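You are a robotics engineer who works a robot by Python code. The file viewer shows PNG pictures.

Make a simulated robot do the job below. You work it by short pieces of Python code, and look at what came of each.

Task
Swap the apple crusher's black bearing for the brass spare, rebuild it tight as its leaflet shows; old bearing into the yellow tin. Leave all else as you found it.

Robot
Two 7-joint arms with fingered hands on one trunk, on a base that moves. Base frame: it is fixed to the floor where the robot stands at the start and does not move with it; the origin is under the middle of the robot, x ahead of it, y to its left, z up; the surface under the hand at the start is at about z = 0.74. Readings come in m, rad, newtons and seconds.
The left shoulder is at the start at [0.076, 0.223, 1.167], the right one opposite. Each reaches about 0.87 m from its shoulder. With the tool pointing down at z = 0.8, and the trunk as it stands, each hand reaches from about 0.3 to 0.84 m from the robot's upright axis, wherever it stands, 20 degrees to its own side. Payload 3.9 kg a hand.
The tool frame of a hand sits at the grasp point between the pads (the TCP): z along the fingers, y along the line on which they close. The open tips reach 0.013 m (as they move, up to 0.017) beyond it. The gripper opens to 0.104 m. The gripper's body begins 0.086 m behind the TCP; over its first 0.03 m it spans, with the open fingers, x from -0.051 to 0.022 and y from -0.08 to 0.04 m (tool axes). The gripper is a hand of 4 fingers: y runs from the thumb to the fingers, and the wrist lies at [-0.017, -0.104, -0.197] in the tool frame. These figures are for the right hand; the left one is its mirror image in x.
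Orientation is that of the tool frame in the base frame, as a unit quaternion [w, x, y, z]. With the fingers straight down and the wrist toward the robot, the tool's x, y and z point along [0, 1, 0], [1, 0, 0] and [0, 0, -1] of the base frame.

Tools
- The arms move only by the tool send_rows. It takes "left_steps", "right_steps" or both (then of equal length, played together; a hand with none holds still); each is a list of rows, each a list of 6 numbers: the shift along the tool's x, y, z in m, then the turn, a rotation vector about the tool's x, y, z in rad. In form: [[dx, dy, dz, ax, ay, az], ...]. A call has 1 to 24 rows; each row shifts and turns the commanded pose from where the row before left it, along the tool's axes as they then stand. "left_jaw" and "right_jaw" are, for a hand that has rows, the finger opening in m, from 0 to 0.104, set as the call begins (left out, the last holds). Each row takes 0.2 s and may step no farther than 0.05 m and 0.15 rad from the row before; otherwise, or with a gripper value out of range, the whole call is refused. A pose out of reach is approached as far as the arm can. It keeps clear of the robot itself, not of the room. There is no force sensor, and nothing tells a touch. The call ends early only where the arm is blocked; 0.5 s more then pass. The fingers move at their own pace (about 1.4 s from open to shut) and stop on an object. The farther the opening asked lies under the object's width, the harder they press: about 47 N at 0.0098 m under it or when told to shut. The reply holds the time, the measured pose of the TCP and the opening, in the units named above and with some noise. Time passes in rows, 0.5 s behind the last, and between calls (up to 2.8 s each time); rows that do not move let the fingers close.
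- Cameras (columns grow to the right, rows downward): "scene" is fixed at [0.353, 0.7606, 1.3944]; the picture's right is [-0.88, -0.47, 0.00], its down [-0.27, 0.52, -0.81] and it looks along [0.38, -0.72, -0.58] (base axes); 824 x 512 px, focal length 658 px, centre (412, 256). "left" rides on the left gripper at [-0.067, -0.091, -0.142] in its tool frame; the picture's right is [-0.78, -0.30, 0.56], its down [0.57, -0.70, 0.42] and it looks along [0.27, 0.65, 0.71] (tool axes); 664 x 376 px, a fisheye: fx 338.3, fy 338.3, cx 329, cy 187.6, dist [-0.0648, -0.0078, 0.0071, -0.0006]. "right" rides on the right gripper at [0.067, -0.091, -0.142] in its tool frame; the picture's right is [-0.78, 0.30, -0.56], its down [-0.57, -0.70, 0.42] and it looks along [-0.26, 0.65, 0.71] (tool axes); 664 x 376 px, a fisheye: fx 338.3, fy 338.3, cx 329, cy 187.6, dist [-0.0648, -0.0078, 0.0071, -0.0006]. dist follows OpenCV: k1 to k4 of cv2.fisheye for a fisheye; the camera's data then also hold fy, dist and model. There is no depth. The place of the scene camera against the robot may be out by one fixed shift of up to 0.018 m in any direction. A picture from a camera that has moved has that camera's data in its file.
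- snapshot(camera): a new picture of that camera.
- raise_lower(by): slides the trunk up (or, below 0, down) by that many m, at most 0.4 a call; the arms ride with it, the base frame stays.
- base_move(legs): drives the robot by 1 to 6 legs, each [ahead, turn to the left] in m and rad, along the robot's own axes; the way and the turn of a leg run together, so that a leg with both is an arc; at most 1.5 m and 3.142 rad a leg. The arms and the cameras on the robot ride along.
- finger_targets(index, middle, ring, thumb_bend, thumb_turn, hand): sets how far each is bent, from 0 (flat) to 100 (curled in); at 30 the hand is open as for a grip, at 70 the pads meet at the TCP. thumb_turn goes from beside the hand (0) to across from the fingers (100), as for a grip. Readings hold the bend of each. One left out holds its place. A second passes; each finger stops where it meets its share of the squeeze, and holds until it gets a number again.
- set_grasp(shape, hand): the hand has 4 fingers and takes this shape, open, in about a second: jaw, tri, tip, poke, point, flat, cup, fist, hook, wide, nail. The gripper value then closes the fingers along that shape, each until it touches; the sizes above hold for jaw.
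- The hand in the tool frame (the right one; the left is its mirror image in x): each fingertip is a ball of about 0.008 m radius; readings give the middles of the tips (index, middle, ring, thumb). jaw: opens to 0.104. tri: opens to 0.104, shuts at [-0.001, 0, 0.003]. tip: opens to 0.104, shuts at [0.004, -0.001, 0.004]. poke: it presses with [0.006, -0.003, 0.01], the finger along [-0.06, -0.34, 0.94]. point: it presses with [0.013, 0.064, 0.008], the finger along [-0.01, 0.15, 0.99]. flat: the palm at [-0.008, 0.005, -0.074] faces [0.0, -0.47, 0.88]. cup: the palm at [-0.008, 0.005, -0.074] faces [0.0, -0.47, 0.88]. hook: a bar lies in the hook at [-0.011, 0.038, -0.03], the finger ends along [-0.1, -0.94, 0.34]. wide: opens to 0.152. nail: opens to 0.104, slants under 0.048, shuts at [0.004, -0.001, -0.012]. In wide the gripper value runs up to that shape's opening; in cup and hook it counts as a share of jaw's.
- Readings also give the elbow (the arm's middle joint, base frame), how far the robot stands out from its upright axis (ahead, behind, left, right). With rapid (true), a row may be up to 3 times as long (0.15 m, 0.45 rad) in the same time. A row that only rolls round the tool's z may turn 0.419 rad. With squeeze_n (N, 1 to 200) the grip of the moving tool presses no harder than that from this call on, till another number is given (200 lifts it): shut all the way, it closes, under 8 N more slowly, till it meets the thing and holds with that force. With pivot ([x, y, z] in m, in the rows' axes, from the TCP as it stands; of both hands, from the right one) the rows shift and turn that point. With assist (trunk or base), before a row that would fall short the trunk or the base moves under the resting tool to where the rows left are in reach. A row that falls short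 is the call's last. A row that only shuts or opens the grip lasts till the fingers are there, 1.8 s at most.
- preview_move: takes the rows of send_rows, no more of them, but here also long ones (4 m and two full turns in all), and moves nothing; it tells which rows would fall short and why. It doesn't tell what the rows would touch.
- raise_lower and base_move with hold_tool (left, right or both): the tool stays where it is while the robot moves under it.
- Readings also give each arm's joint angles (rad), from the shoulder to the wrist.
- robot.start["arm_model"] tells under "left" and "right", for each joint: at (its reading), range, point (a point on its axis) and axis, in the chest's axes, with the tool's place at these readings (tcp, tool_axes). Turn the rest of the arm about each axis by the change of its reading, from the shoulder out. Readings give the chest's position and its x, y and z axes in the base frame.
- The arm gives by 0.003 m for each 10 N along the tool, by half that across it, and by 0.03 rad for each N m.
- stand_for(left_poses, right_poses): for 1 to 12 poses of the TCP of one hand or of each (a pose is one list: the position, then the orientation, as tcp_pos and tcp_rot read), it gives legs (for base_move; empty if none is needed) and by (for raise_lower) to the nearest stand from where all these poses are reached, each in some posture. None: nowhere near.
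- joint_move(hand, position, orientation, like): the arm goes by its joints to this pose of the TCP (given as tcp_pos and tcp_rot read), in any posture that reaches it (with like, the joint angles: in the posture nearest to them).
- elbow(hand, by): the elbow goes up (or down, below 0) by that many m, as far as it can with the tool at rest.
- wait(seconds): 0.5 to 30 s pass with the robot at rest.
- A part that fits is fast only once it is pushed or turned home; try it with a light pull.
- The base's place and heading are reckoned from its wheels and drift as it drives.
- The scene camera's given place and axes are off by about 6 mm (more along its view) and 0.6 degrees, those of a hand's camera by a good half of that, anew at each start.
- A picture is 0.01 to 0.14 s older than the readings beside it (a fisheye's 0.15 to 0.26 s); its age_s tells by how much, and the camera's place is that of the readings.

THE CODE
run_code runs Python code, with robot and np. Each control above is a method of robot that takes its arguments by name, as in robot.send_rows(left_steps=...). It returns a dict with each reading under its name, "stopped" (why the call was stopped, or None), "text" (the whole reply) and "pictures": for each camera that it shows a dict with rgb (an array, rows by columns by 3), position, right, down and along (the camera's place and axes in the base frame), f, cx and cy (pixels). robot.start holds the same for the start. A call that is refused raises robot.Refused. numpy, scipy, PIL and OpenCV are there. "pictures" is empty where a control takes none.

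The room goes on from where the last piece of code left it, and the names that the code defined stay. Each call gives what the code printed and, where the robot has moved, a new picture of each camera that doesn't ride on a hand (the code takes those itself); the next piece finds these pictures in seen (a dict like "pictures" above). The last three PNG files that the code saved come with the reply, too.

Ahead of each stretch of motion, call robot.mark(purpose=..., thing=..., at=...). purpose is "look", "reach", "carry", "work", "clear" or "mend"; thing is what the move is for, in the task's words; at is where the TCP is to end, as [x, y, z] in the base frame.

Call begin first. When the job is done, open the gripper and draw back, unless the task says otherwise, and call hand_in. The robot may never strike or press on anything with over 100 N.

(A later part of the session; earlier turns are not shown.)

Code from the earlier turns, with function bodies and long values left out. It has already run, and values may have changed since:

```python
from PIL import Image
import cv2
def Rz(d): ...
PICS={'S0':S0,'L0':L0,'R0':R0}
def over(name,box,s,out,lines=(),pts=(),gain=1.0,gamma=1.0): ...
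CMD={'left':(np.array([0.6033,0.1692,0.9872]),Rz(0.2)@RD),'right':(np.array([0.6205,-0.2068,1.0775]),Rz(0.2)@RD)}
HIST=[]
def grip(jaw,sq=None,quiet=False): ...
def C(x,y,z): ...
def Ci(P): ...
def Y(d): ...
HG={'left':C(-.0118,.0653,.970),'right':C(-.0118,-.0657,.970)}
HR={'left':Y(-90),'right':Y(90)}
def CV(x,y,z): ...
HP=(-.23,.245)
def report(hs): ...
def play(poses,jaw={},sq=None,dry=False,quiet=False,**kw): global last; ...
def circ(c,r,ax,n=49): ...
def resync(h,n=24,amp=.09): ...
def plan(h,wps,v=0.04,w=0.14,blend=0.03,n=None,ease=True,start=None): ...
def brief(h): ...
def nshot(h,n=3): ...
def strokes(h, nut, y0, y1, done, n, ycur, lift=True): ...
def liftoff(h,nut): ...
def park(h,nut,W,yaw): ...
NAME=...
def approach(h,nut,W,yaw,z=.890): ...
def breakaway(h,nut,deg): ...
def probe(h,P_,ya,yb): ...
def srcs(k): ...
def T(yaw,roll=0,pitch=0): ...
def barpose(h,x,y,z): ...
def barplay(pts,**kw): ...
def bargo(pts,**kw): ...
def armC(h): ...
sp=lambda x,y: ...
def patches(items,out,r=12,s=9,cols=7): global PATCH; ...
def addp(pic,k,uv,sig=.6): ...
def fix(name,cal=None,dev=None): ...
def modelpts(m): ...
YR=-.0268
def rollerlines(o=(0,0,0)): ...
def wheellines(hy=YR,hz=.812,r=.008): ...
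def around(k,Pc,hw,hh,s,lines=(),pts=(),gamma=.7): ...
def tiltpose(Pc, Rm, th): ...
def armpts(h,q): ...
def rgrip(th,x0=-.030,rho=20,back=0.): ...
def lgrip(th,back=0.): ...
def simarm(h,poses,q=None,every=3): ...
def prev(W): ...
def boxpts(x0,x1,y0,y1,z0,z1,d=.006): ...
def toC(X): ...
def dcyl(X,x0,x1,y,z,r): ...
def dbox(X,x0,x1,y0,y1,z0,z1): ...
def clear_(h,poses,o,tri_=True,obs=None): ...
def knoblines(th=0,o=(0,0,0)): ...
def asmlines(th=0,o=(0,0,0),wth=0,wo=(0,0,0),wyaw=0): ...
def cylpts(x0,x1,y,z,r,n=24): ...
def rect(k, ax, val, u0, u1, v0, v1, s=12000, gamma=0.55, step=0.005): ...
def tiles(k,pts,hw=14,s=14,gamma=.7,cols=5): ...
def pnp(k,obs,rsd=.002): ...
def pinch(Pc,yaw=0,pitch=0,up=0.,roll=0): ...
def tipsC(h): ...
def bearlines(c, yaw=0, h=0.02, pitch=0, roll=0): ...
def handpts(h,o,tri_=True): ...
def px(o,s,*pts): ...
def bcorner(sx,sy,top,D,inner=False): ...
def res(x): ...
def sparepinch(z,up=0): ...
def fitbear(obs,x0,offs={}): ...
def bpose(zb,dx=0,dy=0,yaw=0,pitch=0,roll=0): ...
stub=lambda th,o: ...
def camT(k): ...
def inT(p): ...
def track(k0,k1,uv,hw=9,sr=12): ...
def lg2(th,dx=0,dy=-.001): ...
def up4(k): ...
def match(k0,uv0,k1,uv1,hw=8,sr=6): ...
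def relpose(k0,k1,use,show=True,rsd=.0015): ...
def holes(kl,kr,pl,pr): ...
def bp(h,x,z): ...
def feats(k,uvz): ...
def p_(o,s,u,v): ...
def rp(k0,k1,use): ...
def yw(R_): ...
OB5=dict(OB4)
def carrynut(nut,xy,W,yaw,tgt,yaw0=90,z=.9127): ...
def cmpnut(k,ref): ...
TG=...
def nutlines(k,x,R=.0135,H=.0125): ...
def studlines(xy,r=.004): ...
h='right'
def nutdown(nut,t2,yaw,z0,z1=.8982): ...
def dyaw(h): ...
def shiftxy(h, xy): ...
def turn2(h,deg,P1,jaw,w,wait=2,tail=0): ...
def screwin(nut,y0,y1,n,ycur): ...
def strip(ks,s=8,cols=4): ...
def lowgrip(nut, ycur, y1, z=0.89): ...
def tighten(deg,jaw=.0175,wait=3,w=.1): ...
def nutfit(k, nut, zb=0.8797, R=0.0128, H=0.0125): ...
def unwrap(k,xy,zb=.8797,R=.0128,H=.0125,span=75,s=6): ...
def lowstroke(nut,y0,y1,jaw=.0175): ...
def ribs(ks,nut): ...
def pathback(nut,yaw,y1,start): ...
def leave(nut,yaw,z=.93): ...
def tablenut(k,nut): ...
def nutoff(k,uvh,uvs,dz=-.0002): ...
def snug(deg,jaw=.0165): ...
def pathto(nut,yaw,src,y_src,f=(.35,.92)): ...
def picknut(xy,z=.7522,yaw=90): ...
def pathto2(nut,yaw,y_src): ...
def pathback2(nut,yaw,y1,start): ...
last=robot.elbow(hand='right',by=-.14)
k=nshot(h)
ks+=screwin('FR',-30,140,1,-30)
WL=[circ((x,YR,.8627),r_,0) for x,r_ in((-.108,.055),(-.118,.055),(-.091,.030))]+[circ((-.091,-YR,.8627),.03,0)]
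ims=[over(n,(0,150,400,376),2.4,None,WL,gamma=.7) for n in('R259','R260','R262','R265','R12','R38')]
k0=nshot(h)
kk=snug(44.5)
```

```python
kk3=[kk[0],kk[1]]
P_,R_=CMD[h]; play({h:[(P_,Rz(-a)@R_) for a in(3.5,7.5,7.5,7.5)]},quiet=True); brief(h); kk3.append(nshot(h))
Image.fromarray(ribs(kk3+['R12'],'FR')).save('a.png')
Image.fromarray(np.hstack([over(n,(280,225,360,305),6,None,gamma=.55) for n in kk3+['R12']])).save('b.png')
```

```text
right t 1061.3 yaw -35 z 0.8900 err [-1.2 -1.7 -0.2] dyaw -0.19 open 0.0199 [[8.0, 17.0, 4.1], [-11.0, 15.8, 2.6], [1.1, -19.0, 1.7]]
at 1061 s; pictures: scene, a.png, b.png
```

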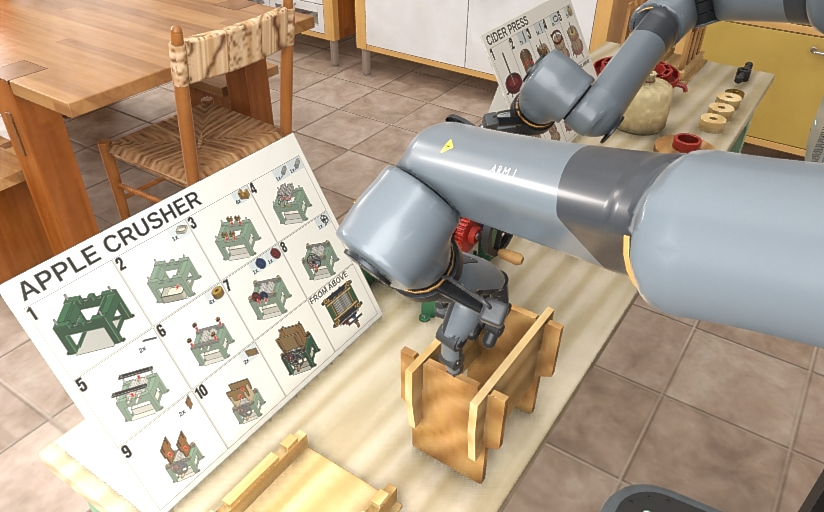

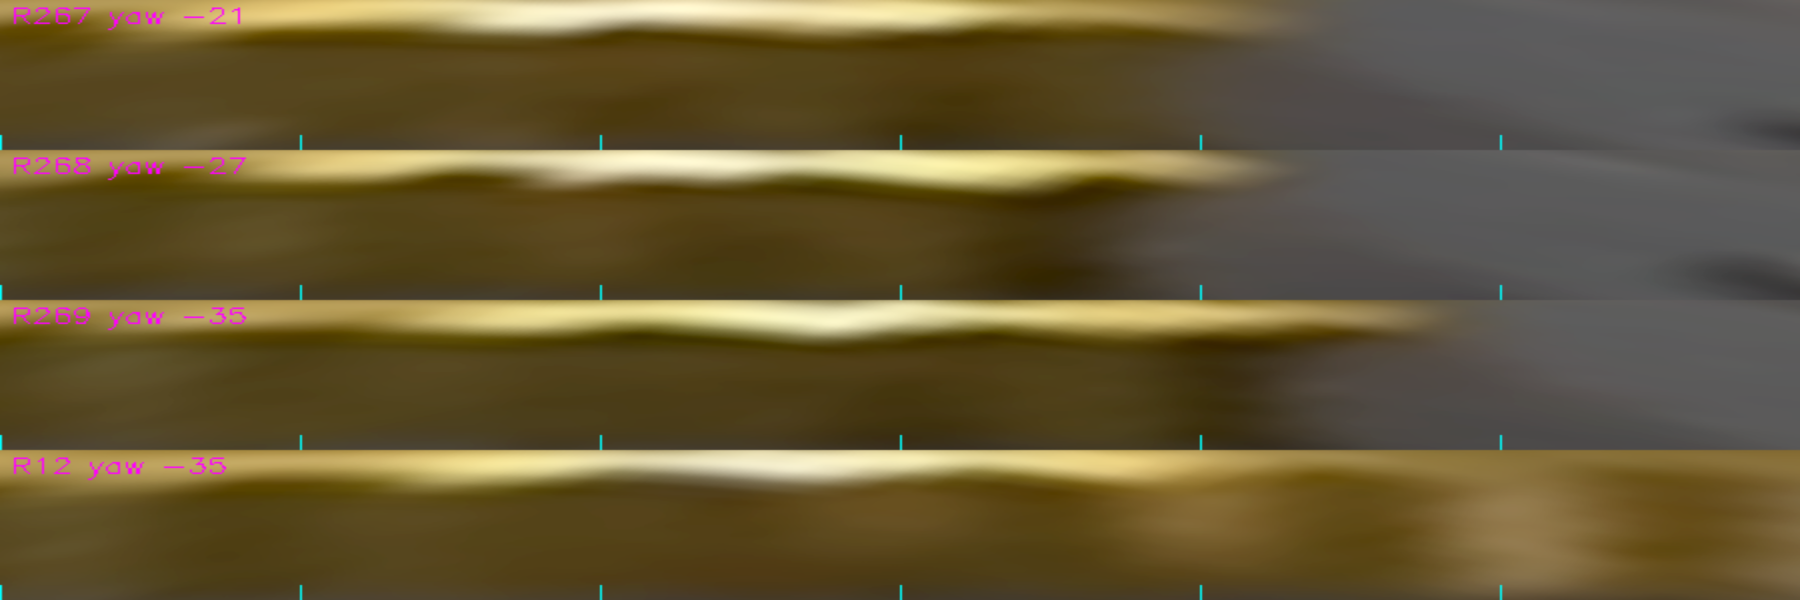

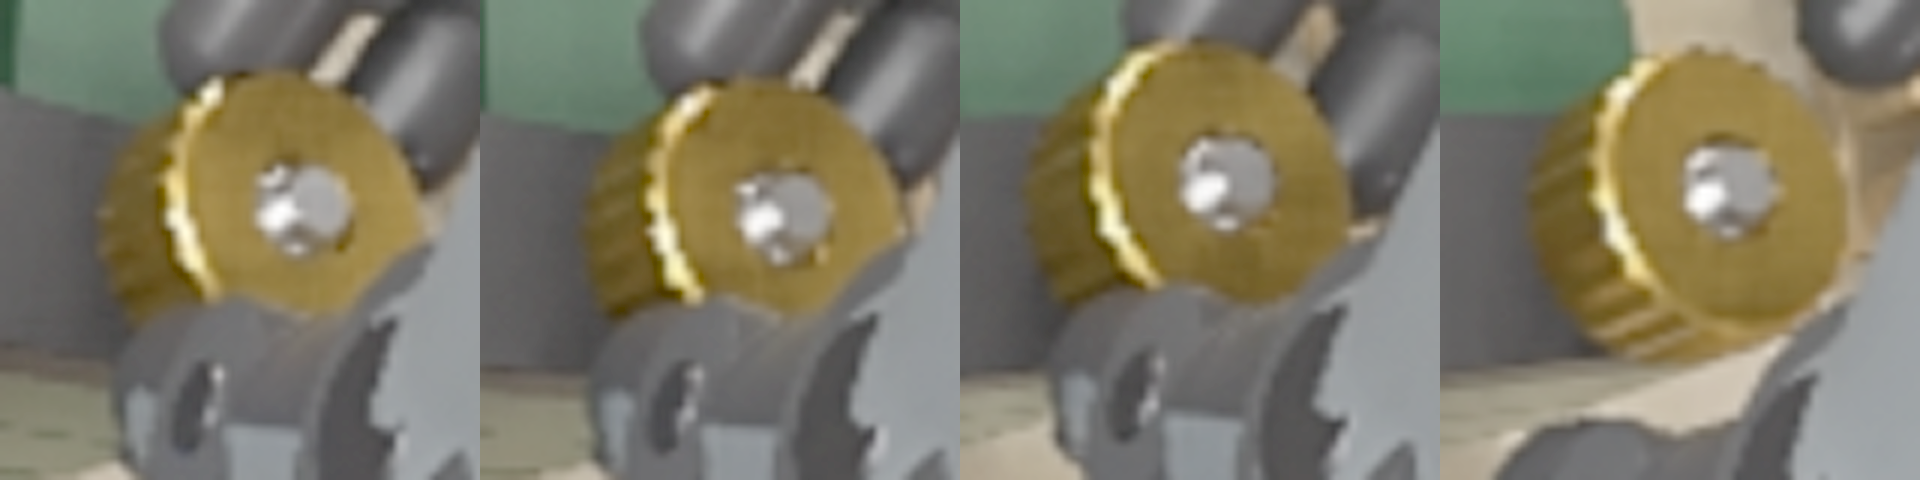

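```python
kL=nshot('left'); report(['left']); print(last['left_elbow'])
ims=[]
for n in('L4','R4','L5','R5','L7','R7','L9','R9',kL,'L10'):
    im=over(n,(0,0,664,376),1.5,None,gamma=.7); cv2.putText(im,n,(5,25),0,.9,(255,0,255),2); ims.append(im)
Image.fromarray(np.vstack([np.hstack(ims[i:i+2]) for i in(0,2,4)])).save('a.png')
Image.fromarray(np.vstack([np.hstack(ims[i:i+2]) for i in(6,8)])).save('b.png')
for i in range(11): print(i,HIST[i][1]['time_s'],Ci(HIST[i][0]['left'][0]).round(4),Ci(HIST[i][0]['right'][0]).round(4),HIST[i][1]['left_opening'],HIST[i][1]['right_opening'],HIST[i][1]['left_joint angles'])
print({n:(Ci(PICS[n]['tp'][0]).round(4)) for n in('L3','R3','L4','R4','L5','R5','L6','R6','L7','R7','L8','R8','L9','R9','L10','R10')})
```

```text
left t 1061.3 C [-0.2416  0.3084  0.9302] err [-2.7 -2.   1.6] fk [-1.5 -1.2  0.5] deg [-0.09  0.12  0.04] [-0.07  0.12  0.1 ] open 0.0385 [56.0, 56.0, 95.0, 55.0, 100.0] q [0.264, 1.822, -0.468, 2.173, 2.344, -1.045, -1.384] cz 1.1978
[0.2368, 0.5036, 1.2659]
0 3.9 [-0.0782  0.1418  1.04  ] [-0.0465 -0.1213  1.055 ] 0.0355 0.0333 [0.628, 0.452, -0.164, 2.124, 0.953, -1.838, -0.005]
1 6.2 [-0.0129  0.0668  1.025 ] [-0.0131 -0.0652  1.025 ] 0.0355 0.0352 [0.997, 0.419, -0.356, 1.52, 1.391, -1.765, -0.709]
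2 7.3 [-0.0122  0.0656  0.97  ] [-0.0122 -0.0654  0.97  ] 0.0355 0.0352 [0.908, 0.408, -0.401, 1.517, 1.34, -1.691, -0.777]
3 9.5 [-0.0122  0.0656  0.97  ] [-0.0122 -0.0654  0.97  ] 0.0029 0.0022 [0.908, 0.408, -0.401, 1.515, 1.342, -1.691, -0.78]
4 11.3 [-0.0122  0.0656  0.985 ] [-0.0122 -0.0654  0.985 ] 0.0028 0.0023 [0.93, 0.41, -0.391, 1.522, 1.354, -1.712, -0.757]
5 13.2 [-0.0621  0.1256  1.06  ] [-0.0622 -0.0054  1.06  ] 0.0028 0.0021 [0.942, 0.724, -0.358, 1.759, 1.672, -1.737, -0.625]
6 16.1 [-0.2421  0.3107  0.89  ] [-0.2421  0.1797  0.89  ] 0.0023 0.0016 [-0.096, 1.07, 0.147, 2.175, 1.777, -1.621, -1.114]
7 18.1 [-0.2421  0.3107  0.874 ] [-0.2421  0.1797  0.874 ] 0.0023 0.0016 [-0.108, 1.052, 0.11, 2.161, 1.737, -1.595, -1.145]
8 19.7 [-0.2421  0.3107  0.874 ] [-0.2421  0.1797  0.874 ] 0.0286 0.031 [-0.108, 1.052, 0.11, 2.161, 1.737, -1.593, -1.141]
9 21.0 [-0.2421  0.3107  0.93  ] [-0.2421  0.1797  0.93  ] 0.0286 0.031 [-0.068, 1.094, 0.215, 2.203, 1.847, -1.662, -1.047]
10 24.9 [-0.2421  0.3107  0.93  ] [-0.0646 -0.0855  0.96  ] 0.0286 0.0311 [-0.07, 1.114, 0.215, 2.203, 1.862, -1.649, -1.049]
{'L3': array([-0.0134,  0.0665,  1.0261]), 'R3': array([-0.0136, -0.0652,  1.0264]), 'L4': array([-0.0123,  0.0665,  0.97  ]), 'R4': array([-0.0113, -0.0657,  0.9721]), 'L5': array([-0.0129,  0.0651,  0.9844]), 'R5': array([-0.0102, -0.066 ,  0.9855]), 'L6': array([-0.0639,  0.1266,  1.0587]), 'R6': array([-0.0617, -0.0038,  1.0583]), 'L7': array([-0.2421,  0.3122,  0.8922]), 'R7': array([-0.2432,  0.1805,  0.8877]), 'L8': array([-0.2422,  0.3113,  0.8736]), 'R8': array([-0.2432,  0.1799,  0.8759]), 'L9': array([-0.2417,  0.3114,  0.8736]), 'R9': array([-0.2423,  0.1789,  0.8733]), 'L10': array([-0.242 ,  0.3099,  0.9282]), 'R10': array([-0.2423,  0.1799,  0.9323])}
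at 1061 s; pictures: a.png, b.png
```

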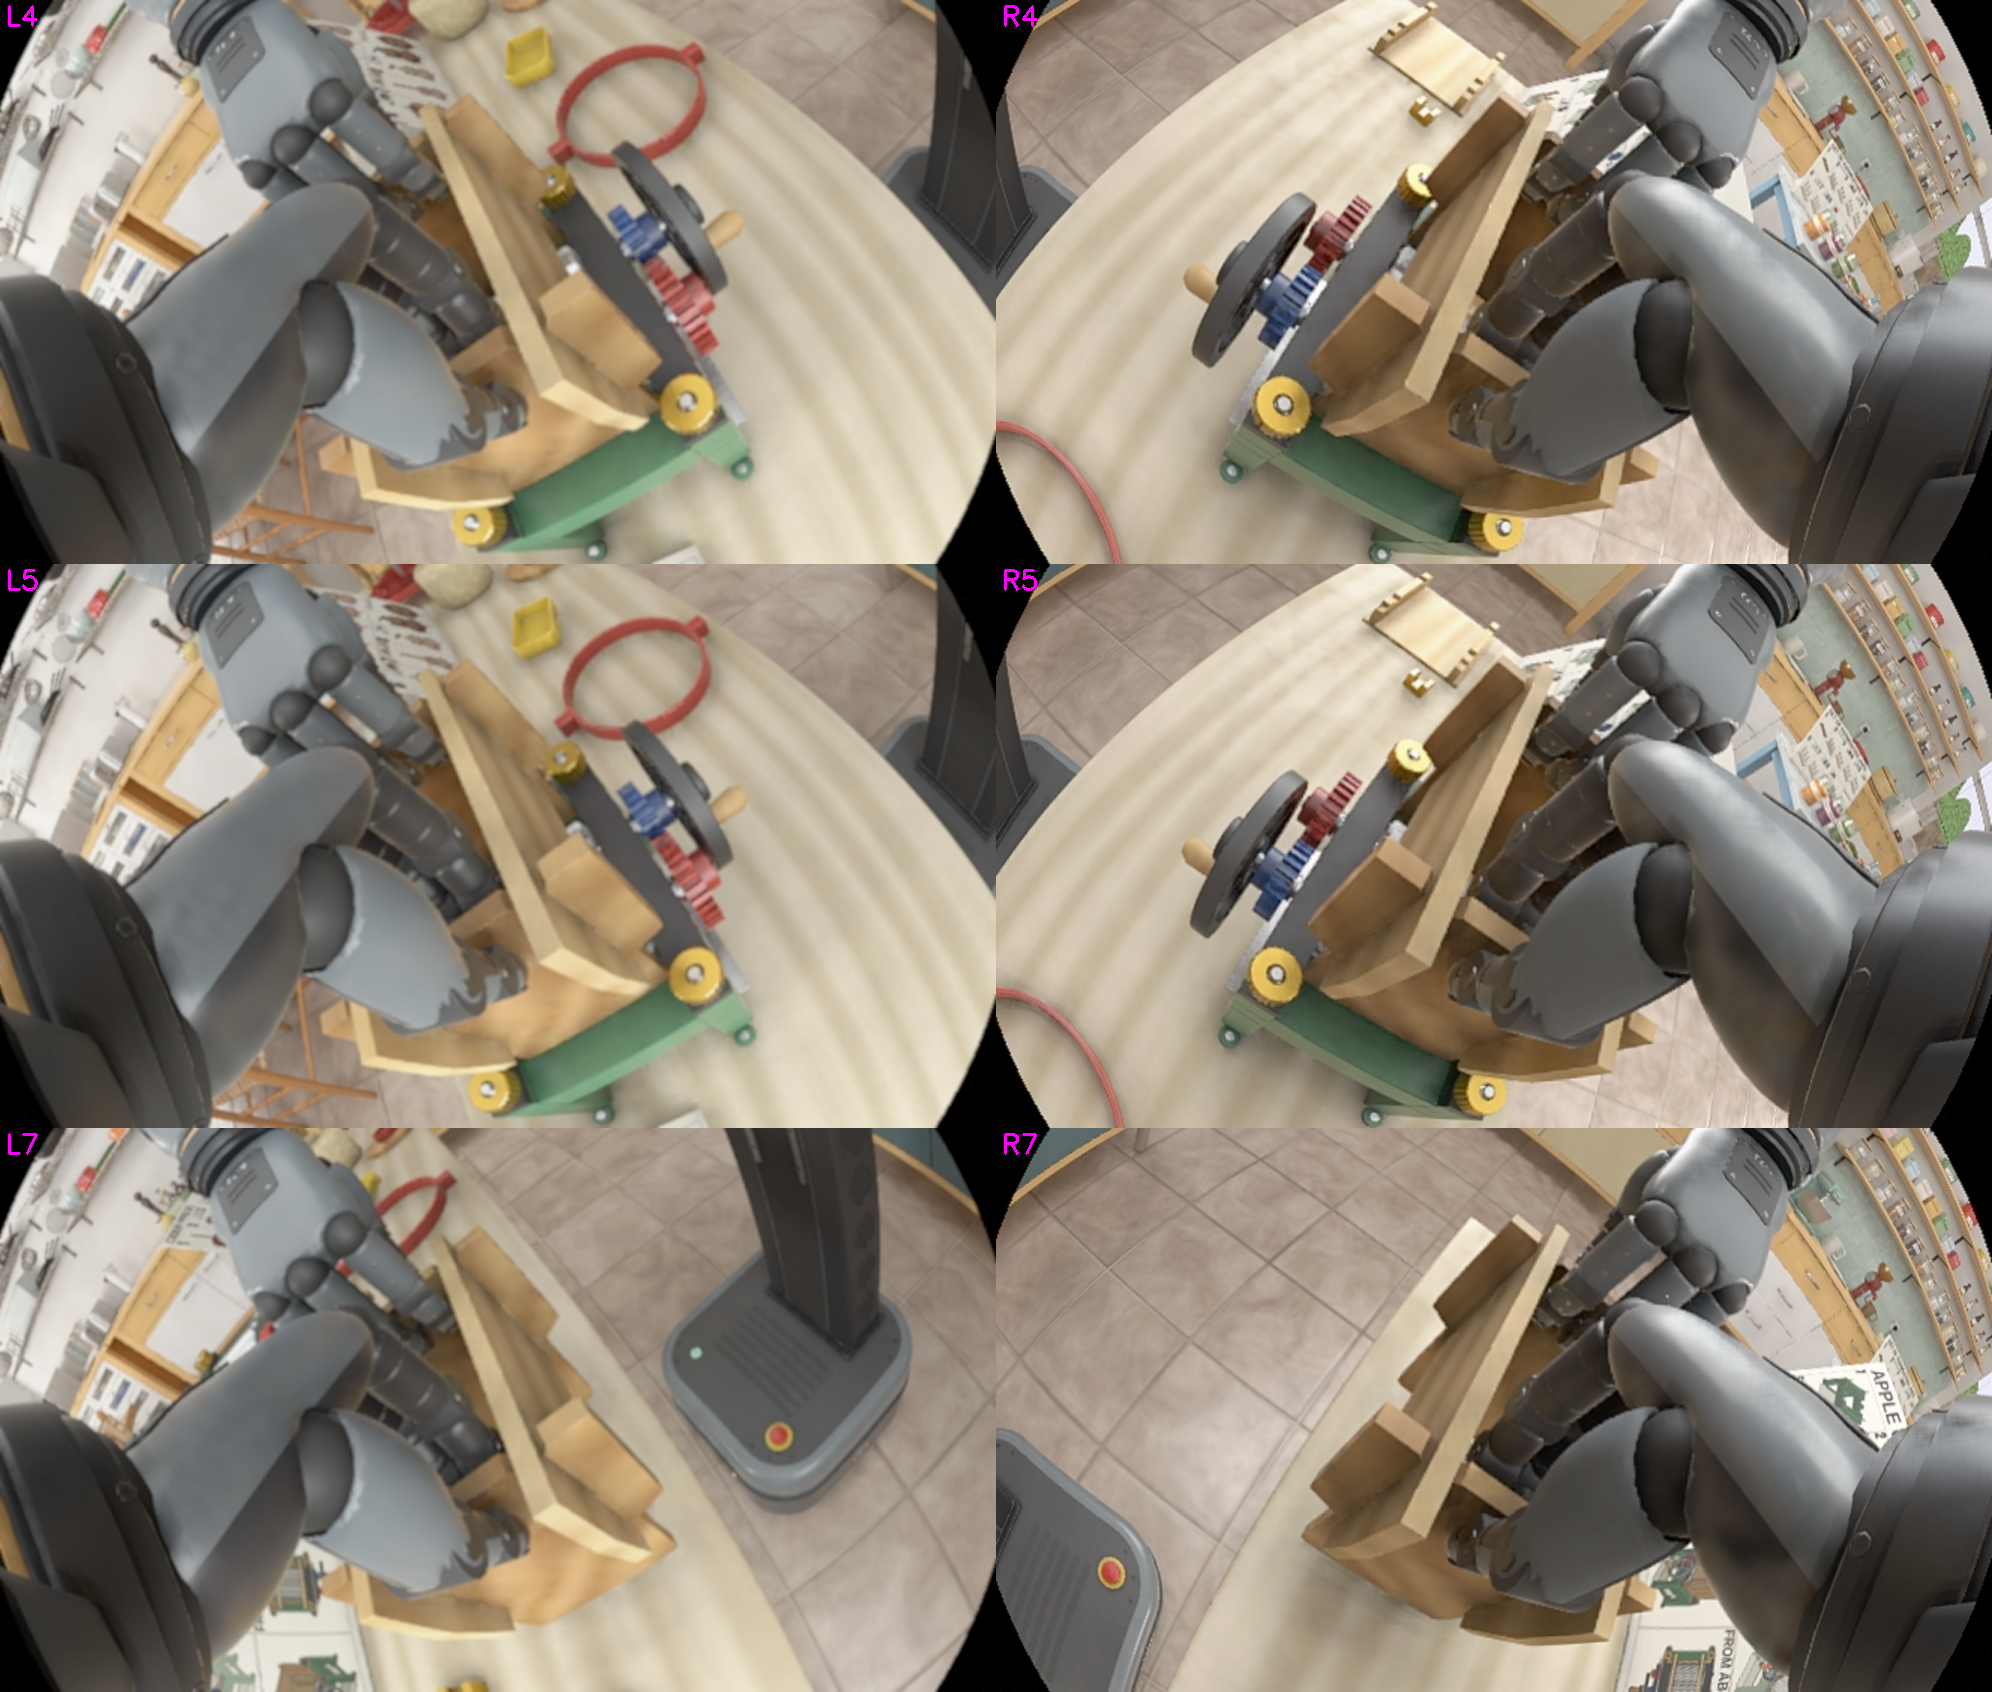

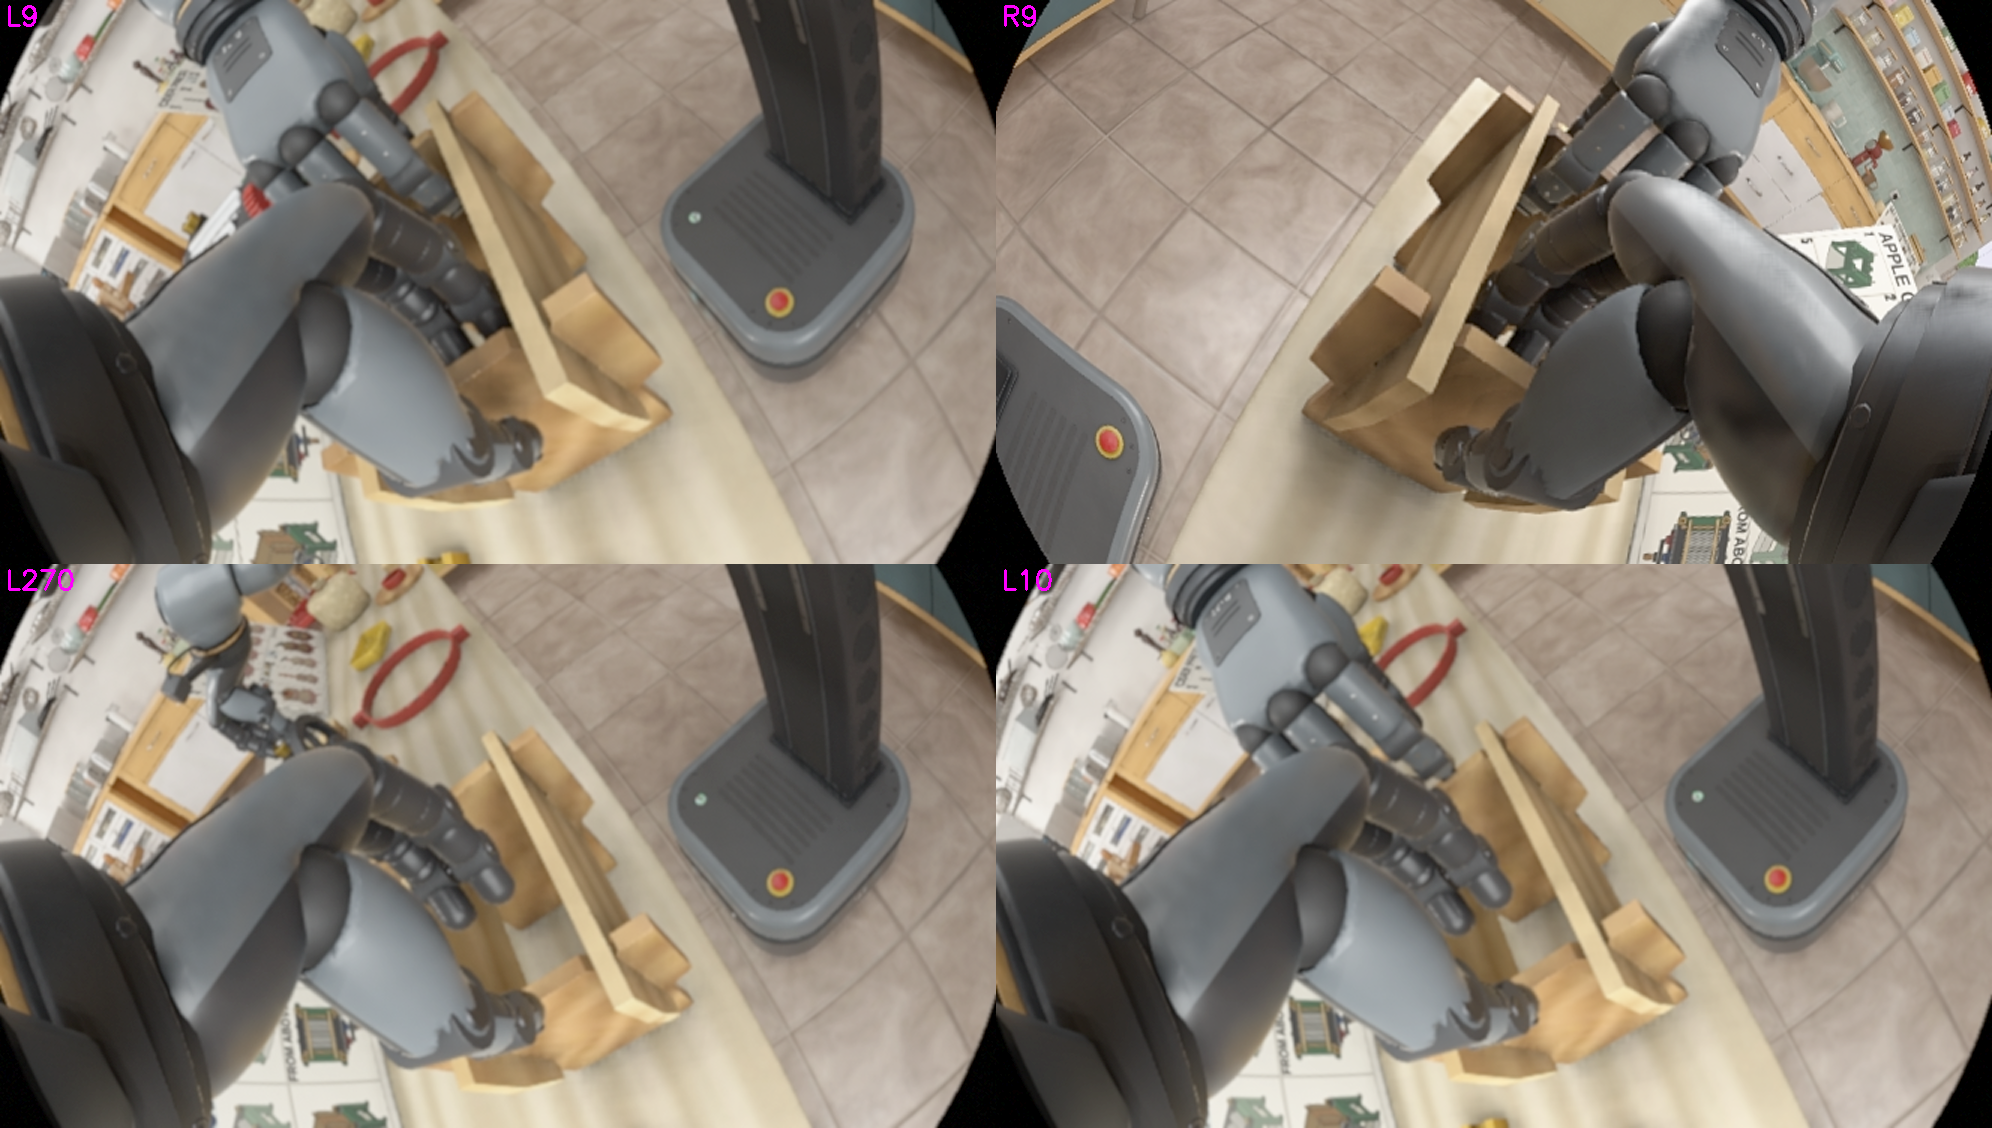

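```python
h='right'
robot.mark(purpose='clear',thing=NAME['FR'],at=list(C(*TG['FR'],.96)))
P_,R_=CMD[h]; play({h:[(P_,R_),(P_,R_)]+[(C(*TG['FR'],zz),R_) for zz in(.895,.91,.93,.95,.96,.96)]},jaw={h:.033},quiet=True); brief(h)
kR=nshot(h)
HPK=lambda hh,dz: (HG[hh]+CV(HP[0],HP[1],dz),HR[hh])
robot.mark(purpose='reach',thing='hopper boards',at=list((HPK('left',-.096)[0]+HPK('right',-.096)[0])/2))
print(last['right_elbow'],last['right_joint angles'])
W=[(C(-.10,-.03,.965),Y(25)),(C(-.21,.13,.96),Y(80)),HPK('right',-.035)]
p1=plan(h,W,blend=.05); simarm(h,p1,every=3); prev({h:p1})
Image.fromarray(over(kR,(0,0,664,376),2.5,None,gamma=.7)).save('a.png')
```

```text
right t 1063.9 yaw -35 z 0.9600 err [ 0.8 -1.7  2.2] dyaw -0.18 open 0.0348 [[9.8, 24.6, 3.6], [-11.5, 24.0, 4.0], [-0.1, -25.0, 1.4]]
[0.4492, -0.3882, 1.1775] [1.21, 0.958, -1.337, 2.19, 0.84, -1.82, 2.159]
right 0 [-0.066 -0.082  0.96 ] e 0.0000 [ 1.24  0.99 -1.29  2.23  0.88 -1.82  2.09] elb [-0.239 -0.386  1.162] wr [-0.165 -0.043  1.157]
right 3 [-0.08  -0.06   0.962] e 0.0000 [ 1.23  1.08 -1.31  2.33  0.79 -1.57  1.78] elb [-0.253 -0.408  1.17 ] wr [-0.186 -0.063  1.159]
right 6 [-0.096 -0.036  0.964] e 0.0000 [ 1.22  1.15 -1.31  2.38  0.78 -1.3   1.45] elb [-0.265 -0.423  1.176] wr [-0.193 -0.08   1.16 ]
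right 9 [-0.128  0.011  0.964] e 0.0000 [ 1.24  1.12 -1.32  2.39  0.85 -1.1   1.13] elb [-0.258 -0.414  1.176] wr [-0.199 -0.068  1.16 ]
right 12 [-0.175  0.079  0.962] e 0.0000 [ 1.32  0.95 -1.35  2.34  0.98 -0.97  0.83] elb [-0.231 -0.373  1.173] wr [-0.208 -0.022  1.158]
right 15 [-0.227  0.156  0.947] e 0.0000 [ 1.4   0.7  -1.39  2.19  1.15 -0.87  0.51] elb [-0.204 -0.301  1.168] wr [-0.219  0.05   1.144]
right 17 [-0.242  0.18   0.935] e 0.0001 [ 1.41  0.61 -1.42  2.13  1.16 -0.85  0.45] elb [-0.199 -0.275  1.161] wr [-0.226  0.075  1.132]
18 ['every row is in reach']
at 1064 s; pictures: scene, a.png
```

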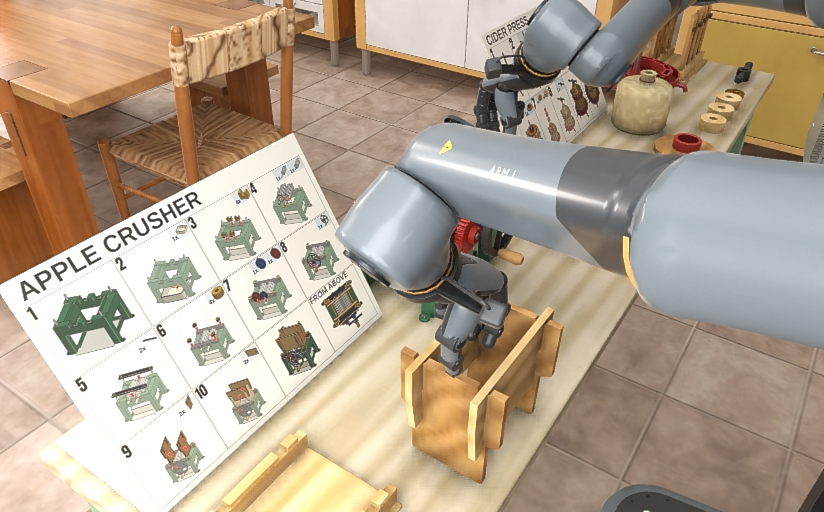

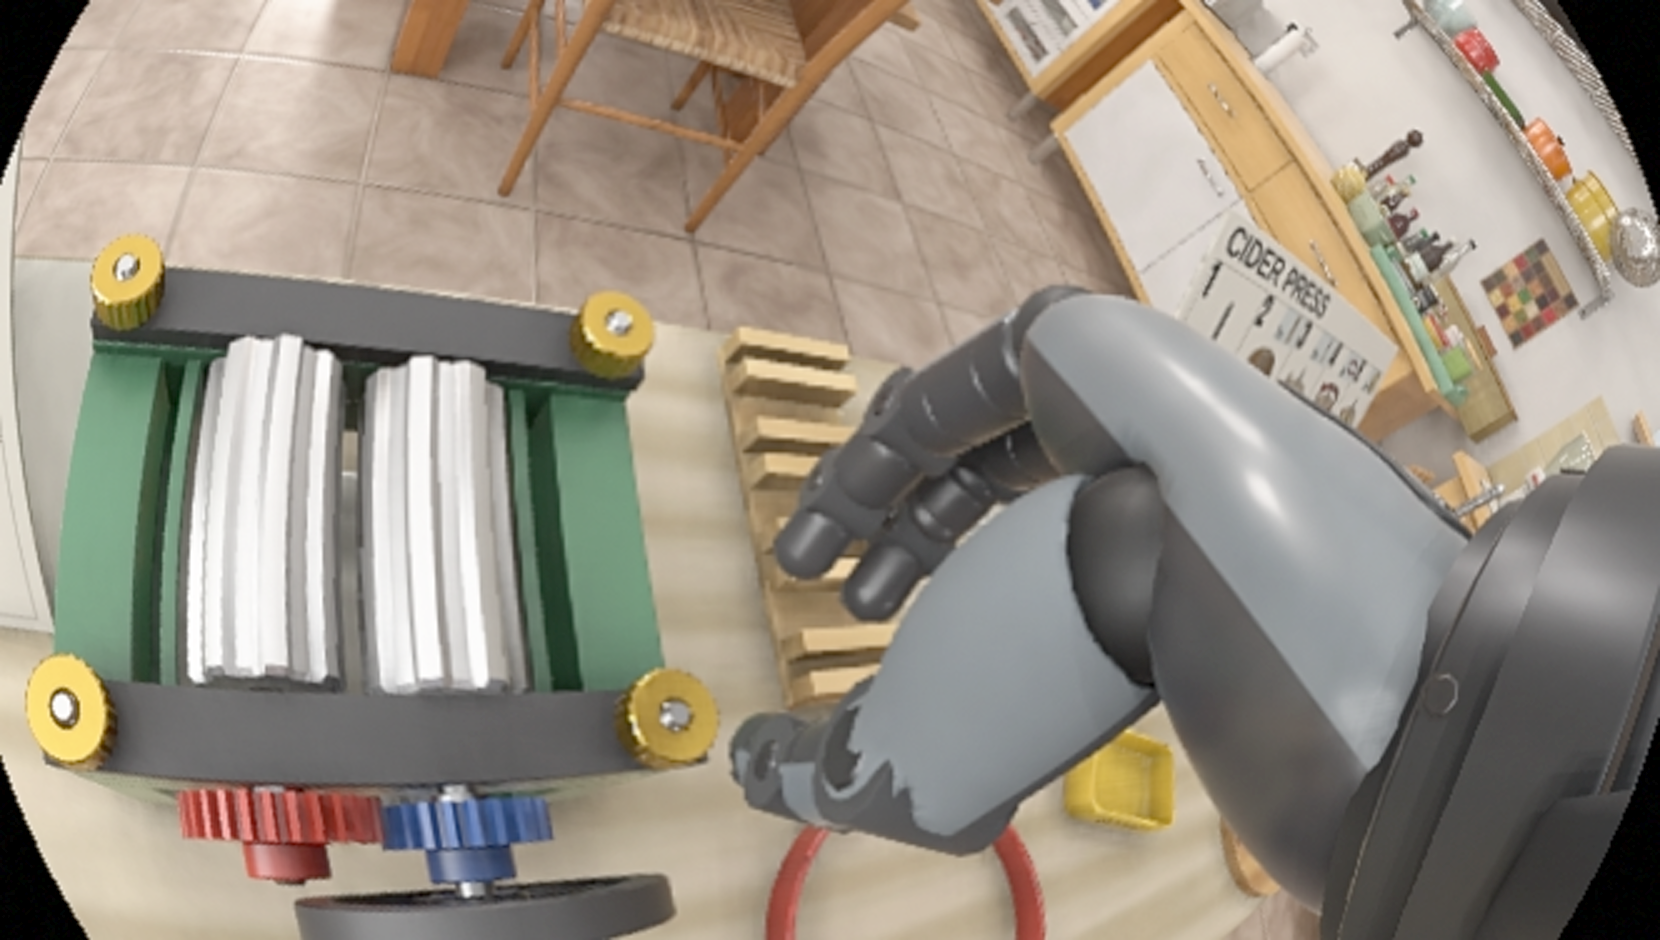

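```python
last=robot.set_grasp(shape='jaw',hand='right'); last=robot.set_grasp(shape='jaw',hand='left')
resync('right',16); resync('left',16)
W=[(C(-.10,-.03,.965),Y(25)),(C(-.21,.12,.96),Y(82)),HPK('right',-.035)]
p1=plan('right',W,blend=.05)
pl=plan('left',[HPK('left',-.035)],n=len(p1))
carry=[(HP[0],HP[1],-.03),(-.17,.19,.085),(-.05,.06,.09),(0,0,.085),(0,0,0)]
for hh,pp in(('right',p1),('left',pl)):
    q=simarm(hh,pp+[HPK(hh,-.096)]+plan(hh,[(HG[hh]+CV(*o_),HR[hh]) for o_ in carry],start=HPK(hh,-.096)),every=6)
PS={'right':p1+[p1[-1]]*2,'left':pl+[pl[-1]]*2}
assert play(PS,dry=True)
play(PS,jaw={'left':.036,'right':.036})
kl=nshot('left'); kr=nshot('right'); print(kl,kr)
Image.fromarray(np.vstack([np.hstack([over(a_,(0,0,664,376),1.5,None,gamma=.7),over(b_,(0,0,664,376),1.5,None,gamma=.7)]) for a_,b_ in((kl,kr),('L10','R10'))])).save('a.png')
```

```text
resync right 16 [ 0.1 -0.1  0. ] [-0.02  0.03 -0.41] res 0.00016
resync left 16 [-0.8 -2.5  1.1] [0.04 0.07 0.04] res 0.00018
right 0 [-0.066 -0.082  0.96 ] e 0.0000 [ 1.24  0.99 -1.29  2.23  0.88 -1.82  2.1 ] elb [-0.239 -0.386  1.161] wr [-0.164 -0.042  1.157]
right 6 [-0.097 -0.035  0.964] e 0.0000 [ 1.22  1.15 -1.31  2.38  0.78 -1.29  1.44] elb [-0.266 -0.424  1.176] wr [-0.193 -0.081  1.161]
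right 12 [-0.176  0.074  0.962] e 0.0000 [ 1.31  0.98 -1.35  2.35  1.01 -0.95  0.78] elb [-0.234 -0.378  1.176] wr [-0.206 -0.028  1.158]
right 18 [-0.242  0.18   0.874] e 0.0001 [ 1.31  0.56 -1.52  2.07  1.01 -0.78  0.46] elb [-0.203 -0.272  1.127] wr [-0.225  0.075  1.071]
right 24 [-0.17   0.111  1.055] e 0.0000 [ 1.52  0.89 -1.16  2.11  1.7  -0.97  0.09] elb [-0.218 -0.339  1.227] wr [-0.153  0.006  1.251]
right 30 [-0.014 -0.063  1.041] e 0.0000 [ 1.34  1.12 -1.04  1.73  2.02 -1.18 -0.61] elb [-0.254 -0.407  1.206] wr [ 0.003 -0.167  1.238]
right 33 [-0.012 -0.065  0.97 ] e 0.0001 [ 1.24  1.09 -1.1   1.74  1.95 -1.07 -0.67] elb [-0.254 -0.409  1.179] wr [ 0.004 -0.17   1.167]
left 0 [-0.242  0.306  0.931] e 0.0000 [ 0.29  1.89 -0.42  2.18  2.43 -1.07 -1.38] elb [-0.544  0.481  1.256] wr [-0.224  0.411  1.128]
left 6 [-0.242  0.308  0.933] e 0.0000 [ 0.29  1.9  -0.42  2.18  2.44 -1.07 -1.39] elb [-0.544  0.48   1.258] wr [-0.225  0.412  1.129]
left 12 [-0.242  0.31   0.934] e 0.0000 [ 0.29  1.91 -0.42  2.18  2.45 -1.08 -1.4 ] elb [-0.545  0.479  1.26 ] wr [-0.225  0.414  1.131]
left 18 [-0.242  0.311  0.874] e 0.0001 [ 0.23  1.76 -0.49  2.15  2.26 -1.03 -1.38] elb [-0.537  0.49   1.215] wr [-0.225  0.415  1.071]
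left 24 [-0.17   0.242  1.055] e 0.0001 [ 0.71  1.5  -0.36  2.07  2.24 -1.43 -0.88] elb [-0.469  0.485  1.185] wr [-0.153  0.346  1.251]
left 30 [-0.014  0.068  1.041] e 0.0000 [ 1.23  0.77 -0.77  1.53  1.82 -1.44 -0.7 ] elb [-0.285  0.354  1.147] wr [0.003 0.172 1.238]
left 33 [-0.012  0.066  0.97 ] e 0.0001 [ 1.13  0.75 -0.83  1.54  1.75 -1.35 -0.76] elb [-0.292  0.355  1.116] wr [0.005 0.17  1.167]
20 rows: ok
right t 1071.5 C [-0.2422  0.1796  0.935 ] err [1.3 3.  0.3] fk [ 0.2  1.6 -0.8] deg [-0.23  0.01  0.19] [-0.31  0.15  0.08] open 0.0355 [56.0, 56.0, 56.0, 57.0, 100.0] q [1.398, 0.581, -1.504, 2.093, 1.091, -0.782, 0.468] cz 1.1998
left t 1071.5 C [-0.2422  0.3106  0.935 ] err [ 1.4  2.3 -0.7] fk [ 1.   3.6 -3.3] deg [-0.    0.    0.08] [0.08 0.03 0.  ] open 0.0367 [57.0, 57.0, 56.0, 55.0, 100.0] q [0.258, 1.826, -0.468, 2.157, 2.347, -1.049, -1.4] cz 1.1998
L272 R273
at 1072 s; pictures: scene, a.png
```

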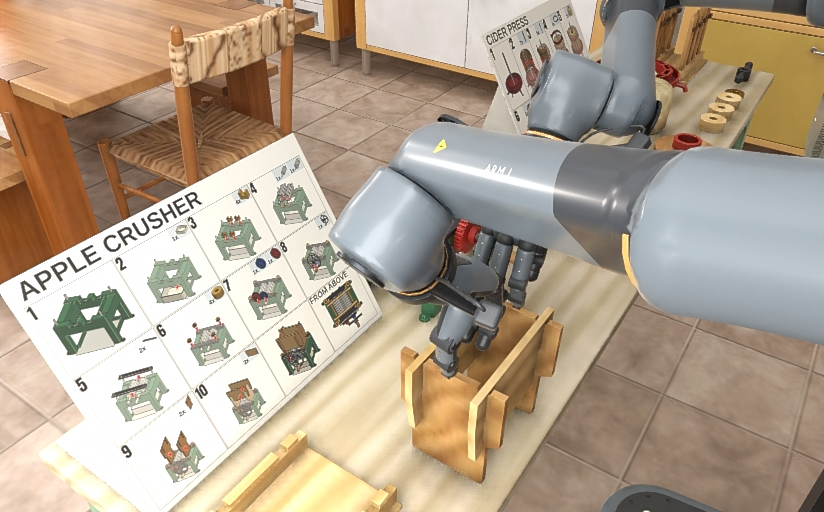

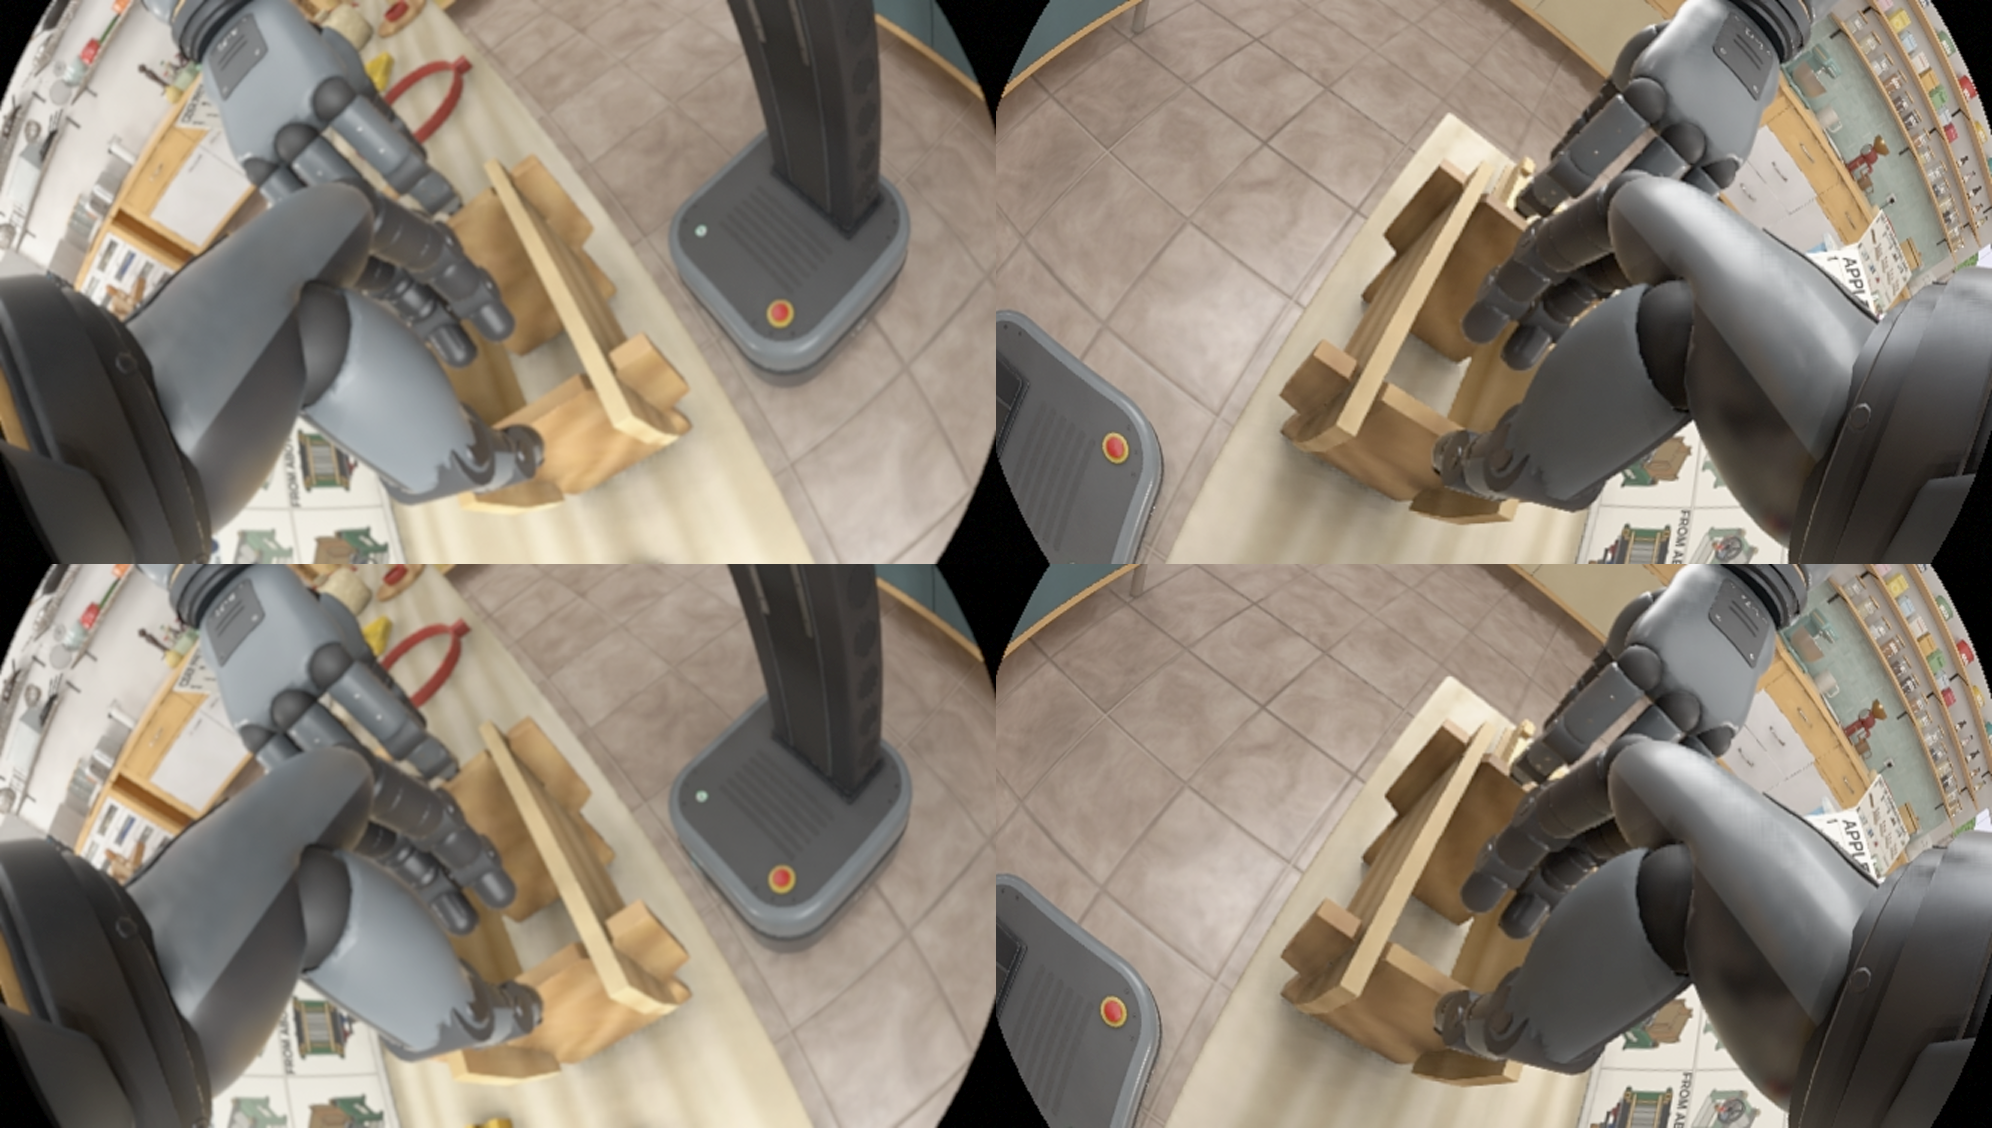

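```python
resync('right',16); resync('left',16)
play({hh:[HPK(hh,dz) for dz in(-.042,-.058,-.076,-.089,-.095,-.096,-.096)] for hh in('left','right')})
kl=nshot('left'); kr=nshot('right'); print(kl,kr)
Image.fromarray(np.vstack([np.hstack([over(a_,(200,30,520,370),3,None,gamma=.7),over(b_,(150,30,470,370),3,None,gamma=.7)]) for a_,b_ in((kl,kr),('L9','R9'))])[:2000]).save('a.png')
```

```text
resync right 16 [ 0.1 -0.1  0.4] [-0.08  0.02 -0.02] res 0.00019
resync left 16 [ 0.1  2.5 -1.2] [-0.01 -0.02 -0.01] res 0.00022
left t 1073.2 C [-0.2422  0.3106  0.874 ] err [ 0.4 -1.1 -1.2] fk [ 0.2 -1.7 -0.8] deg [0.   0.   0.08] [-0.02 -0.03 -0.07] open 0.0367 [57.0, 56.0, 56.0, 55.0, 100.0] q [0.229, 1.672, -0.552, 2.128, 2.161, -1.005, -1.379] cz 1.1998
right t 1073.2 C [-0.2422  0.1796  0.874 ] err [ 1.   1.7 -1.2] fk [-0.1  1.5 -1.6] deg [-0.23  0.01  0.08] [-0.25  0.11  0.08] open 0.0355 [56.0, 56.0, 56.0, 57.0, 100.0] q [1.286, 0.525, -1.588, 2.009, 0.941, -0.724, 0.468] cz 1.1998
L274 R275
at 1073 s; pictures: scene, a.png
```

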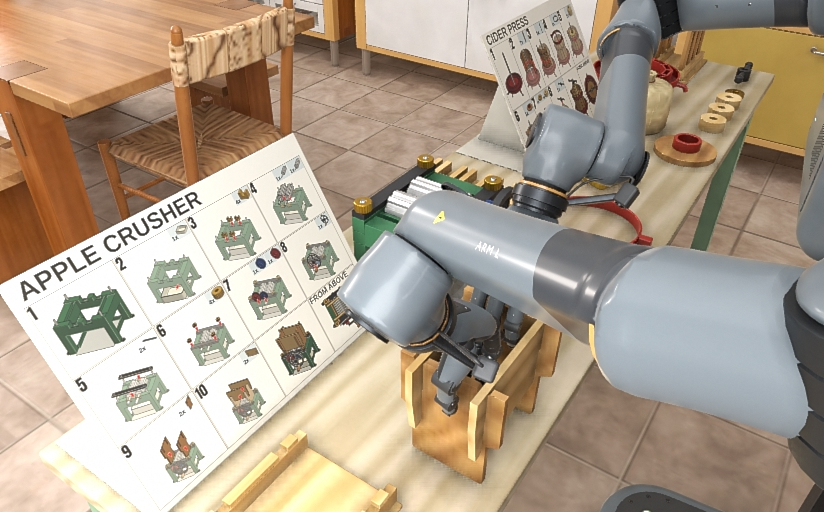

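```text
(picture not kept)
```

```python
grip({'left':0,'right':0},sq=25)
robot.mark(purpose='carry',thing='hopper boards',at=list((HG['left']+HG['right'])/2))
play({hh:[HPK(hh,dz) for dz in(-.094,-.088,-.078,-.07,-.07,-.07)] for hh in('left','right')})
kl=nshot('left'); kr=nshot('right'); print(kl,kr)
Image.fromarray(np.vstack([np.hstack([over(a_,(200,40,520,370),3,None,gamma=.7),over(b_,(150,40,470,370),3,None,gamma=.7)]) for a_,b_ in((kl,kr),('L5','R5'))])[:2000]).save('a.png')
```

```text
left t 1075.5 C [-0.2422  0.3106  0.874 ] err [ 0.5 -1.  -1.6] fk [ 0.7 -1.3 -1.5] deg [ 0.    0.   -0.15] [-0.01 -0.14 -0.16] open 0.0028 [71.0, 70.0, 70.0, 65.0, 100.0] q [0.229, 1.67, -0.553, 2.126, 2.159, -1.005, -1.382] cz 1.1998
right t 1075.5 C [-0.2422  0.1796  0.874 ] err [ 0.9  1.8 -1.2] fk [ 0.7  0.9 -1.7] deg [-0.22  0.13  0.19] [-0.25  0.08  0.07] open 0.002 [69.0, 70.0, 70.0, 68.0, 100.0] q [1.286, 0.527, -1.588, 2.009, 0.942, -0.723, 0.466] cz 1.1998
left t 1076.9 C [-0.2422  0.3106  0.9   ] err [ 1. -1.  0.] fk [-0.  -1.5 -0.9] deg [-0.11  0.12 -0.15] [-0.14 -0.01 -0.33] open 0.0025 [71.0, 70.0, 70.0, 65.0, 100.0] q [0.232, 1.735, -0.503, 2.149, 2.238, -1.025, -1.384] cz 1.1998
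right t 1076.9 C [-0.2422  0.1796  0.9   ] err [ 1.5 -0.9 -0.7] fk [ 0.8 -0.  -0.5] deg [-0.22  0.13  0.19] [-0.04  0.11  0.17] open 0.002 [69.0, 70.0, 69.0, 68.0, 100.0] q [1.326, 0.557, -1.548, 2.054, 1.002, -0.75, 0.461] cz 1.1998
L276 R277
at 1077 s; pictures: scene, a.png
```

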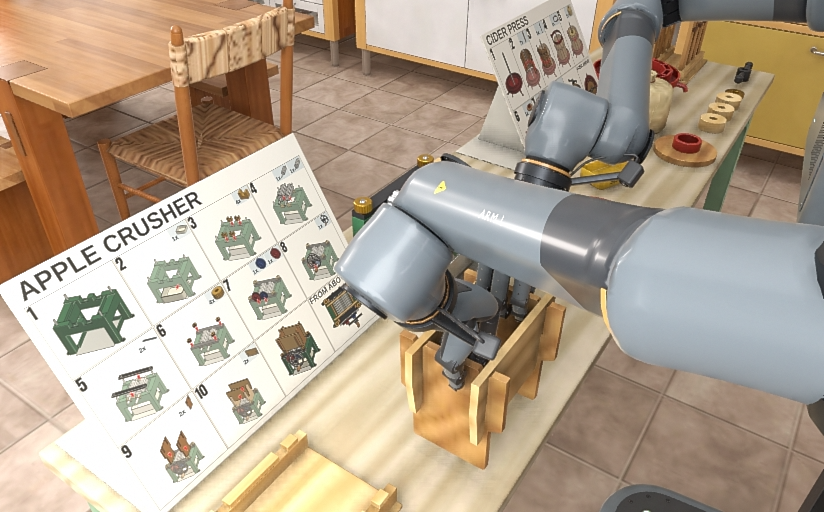

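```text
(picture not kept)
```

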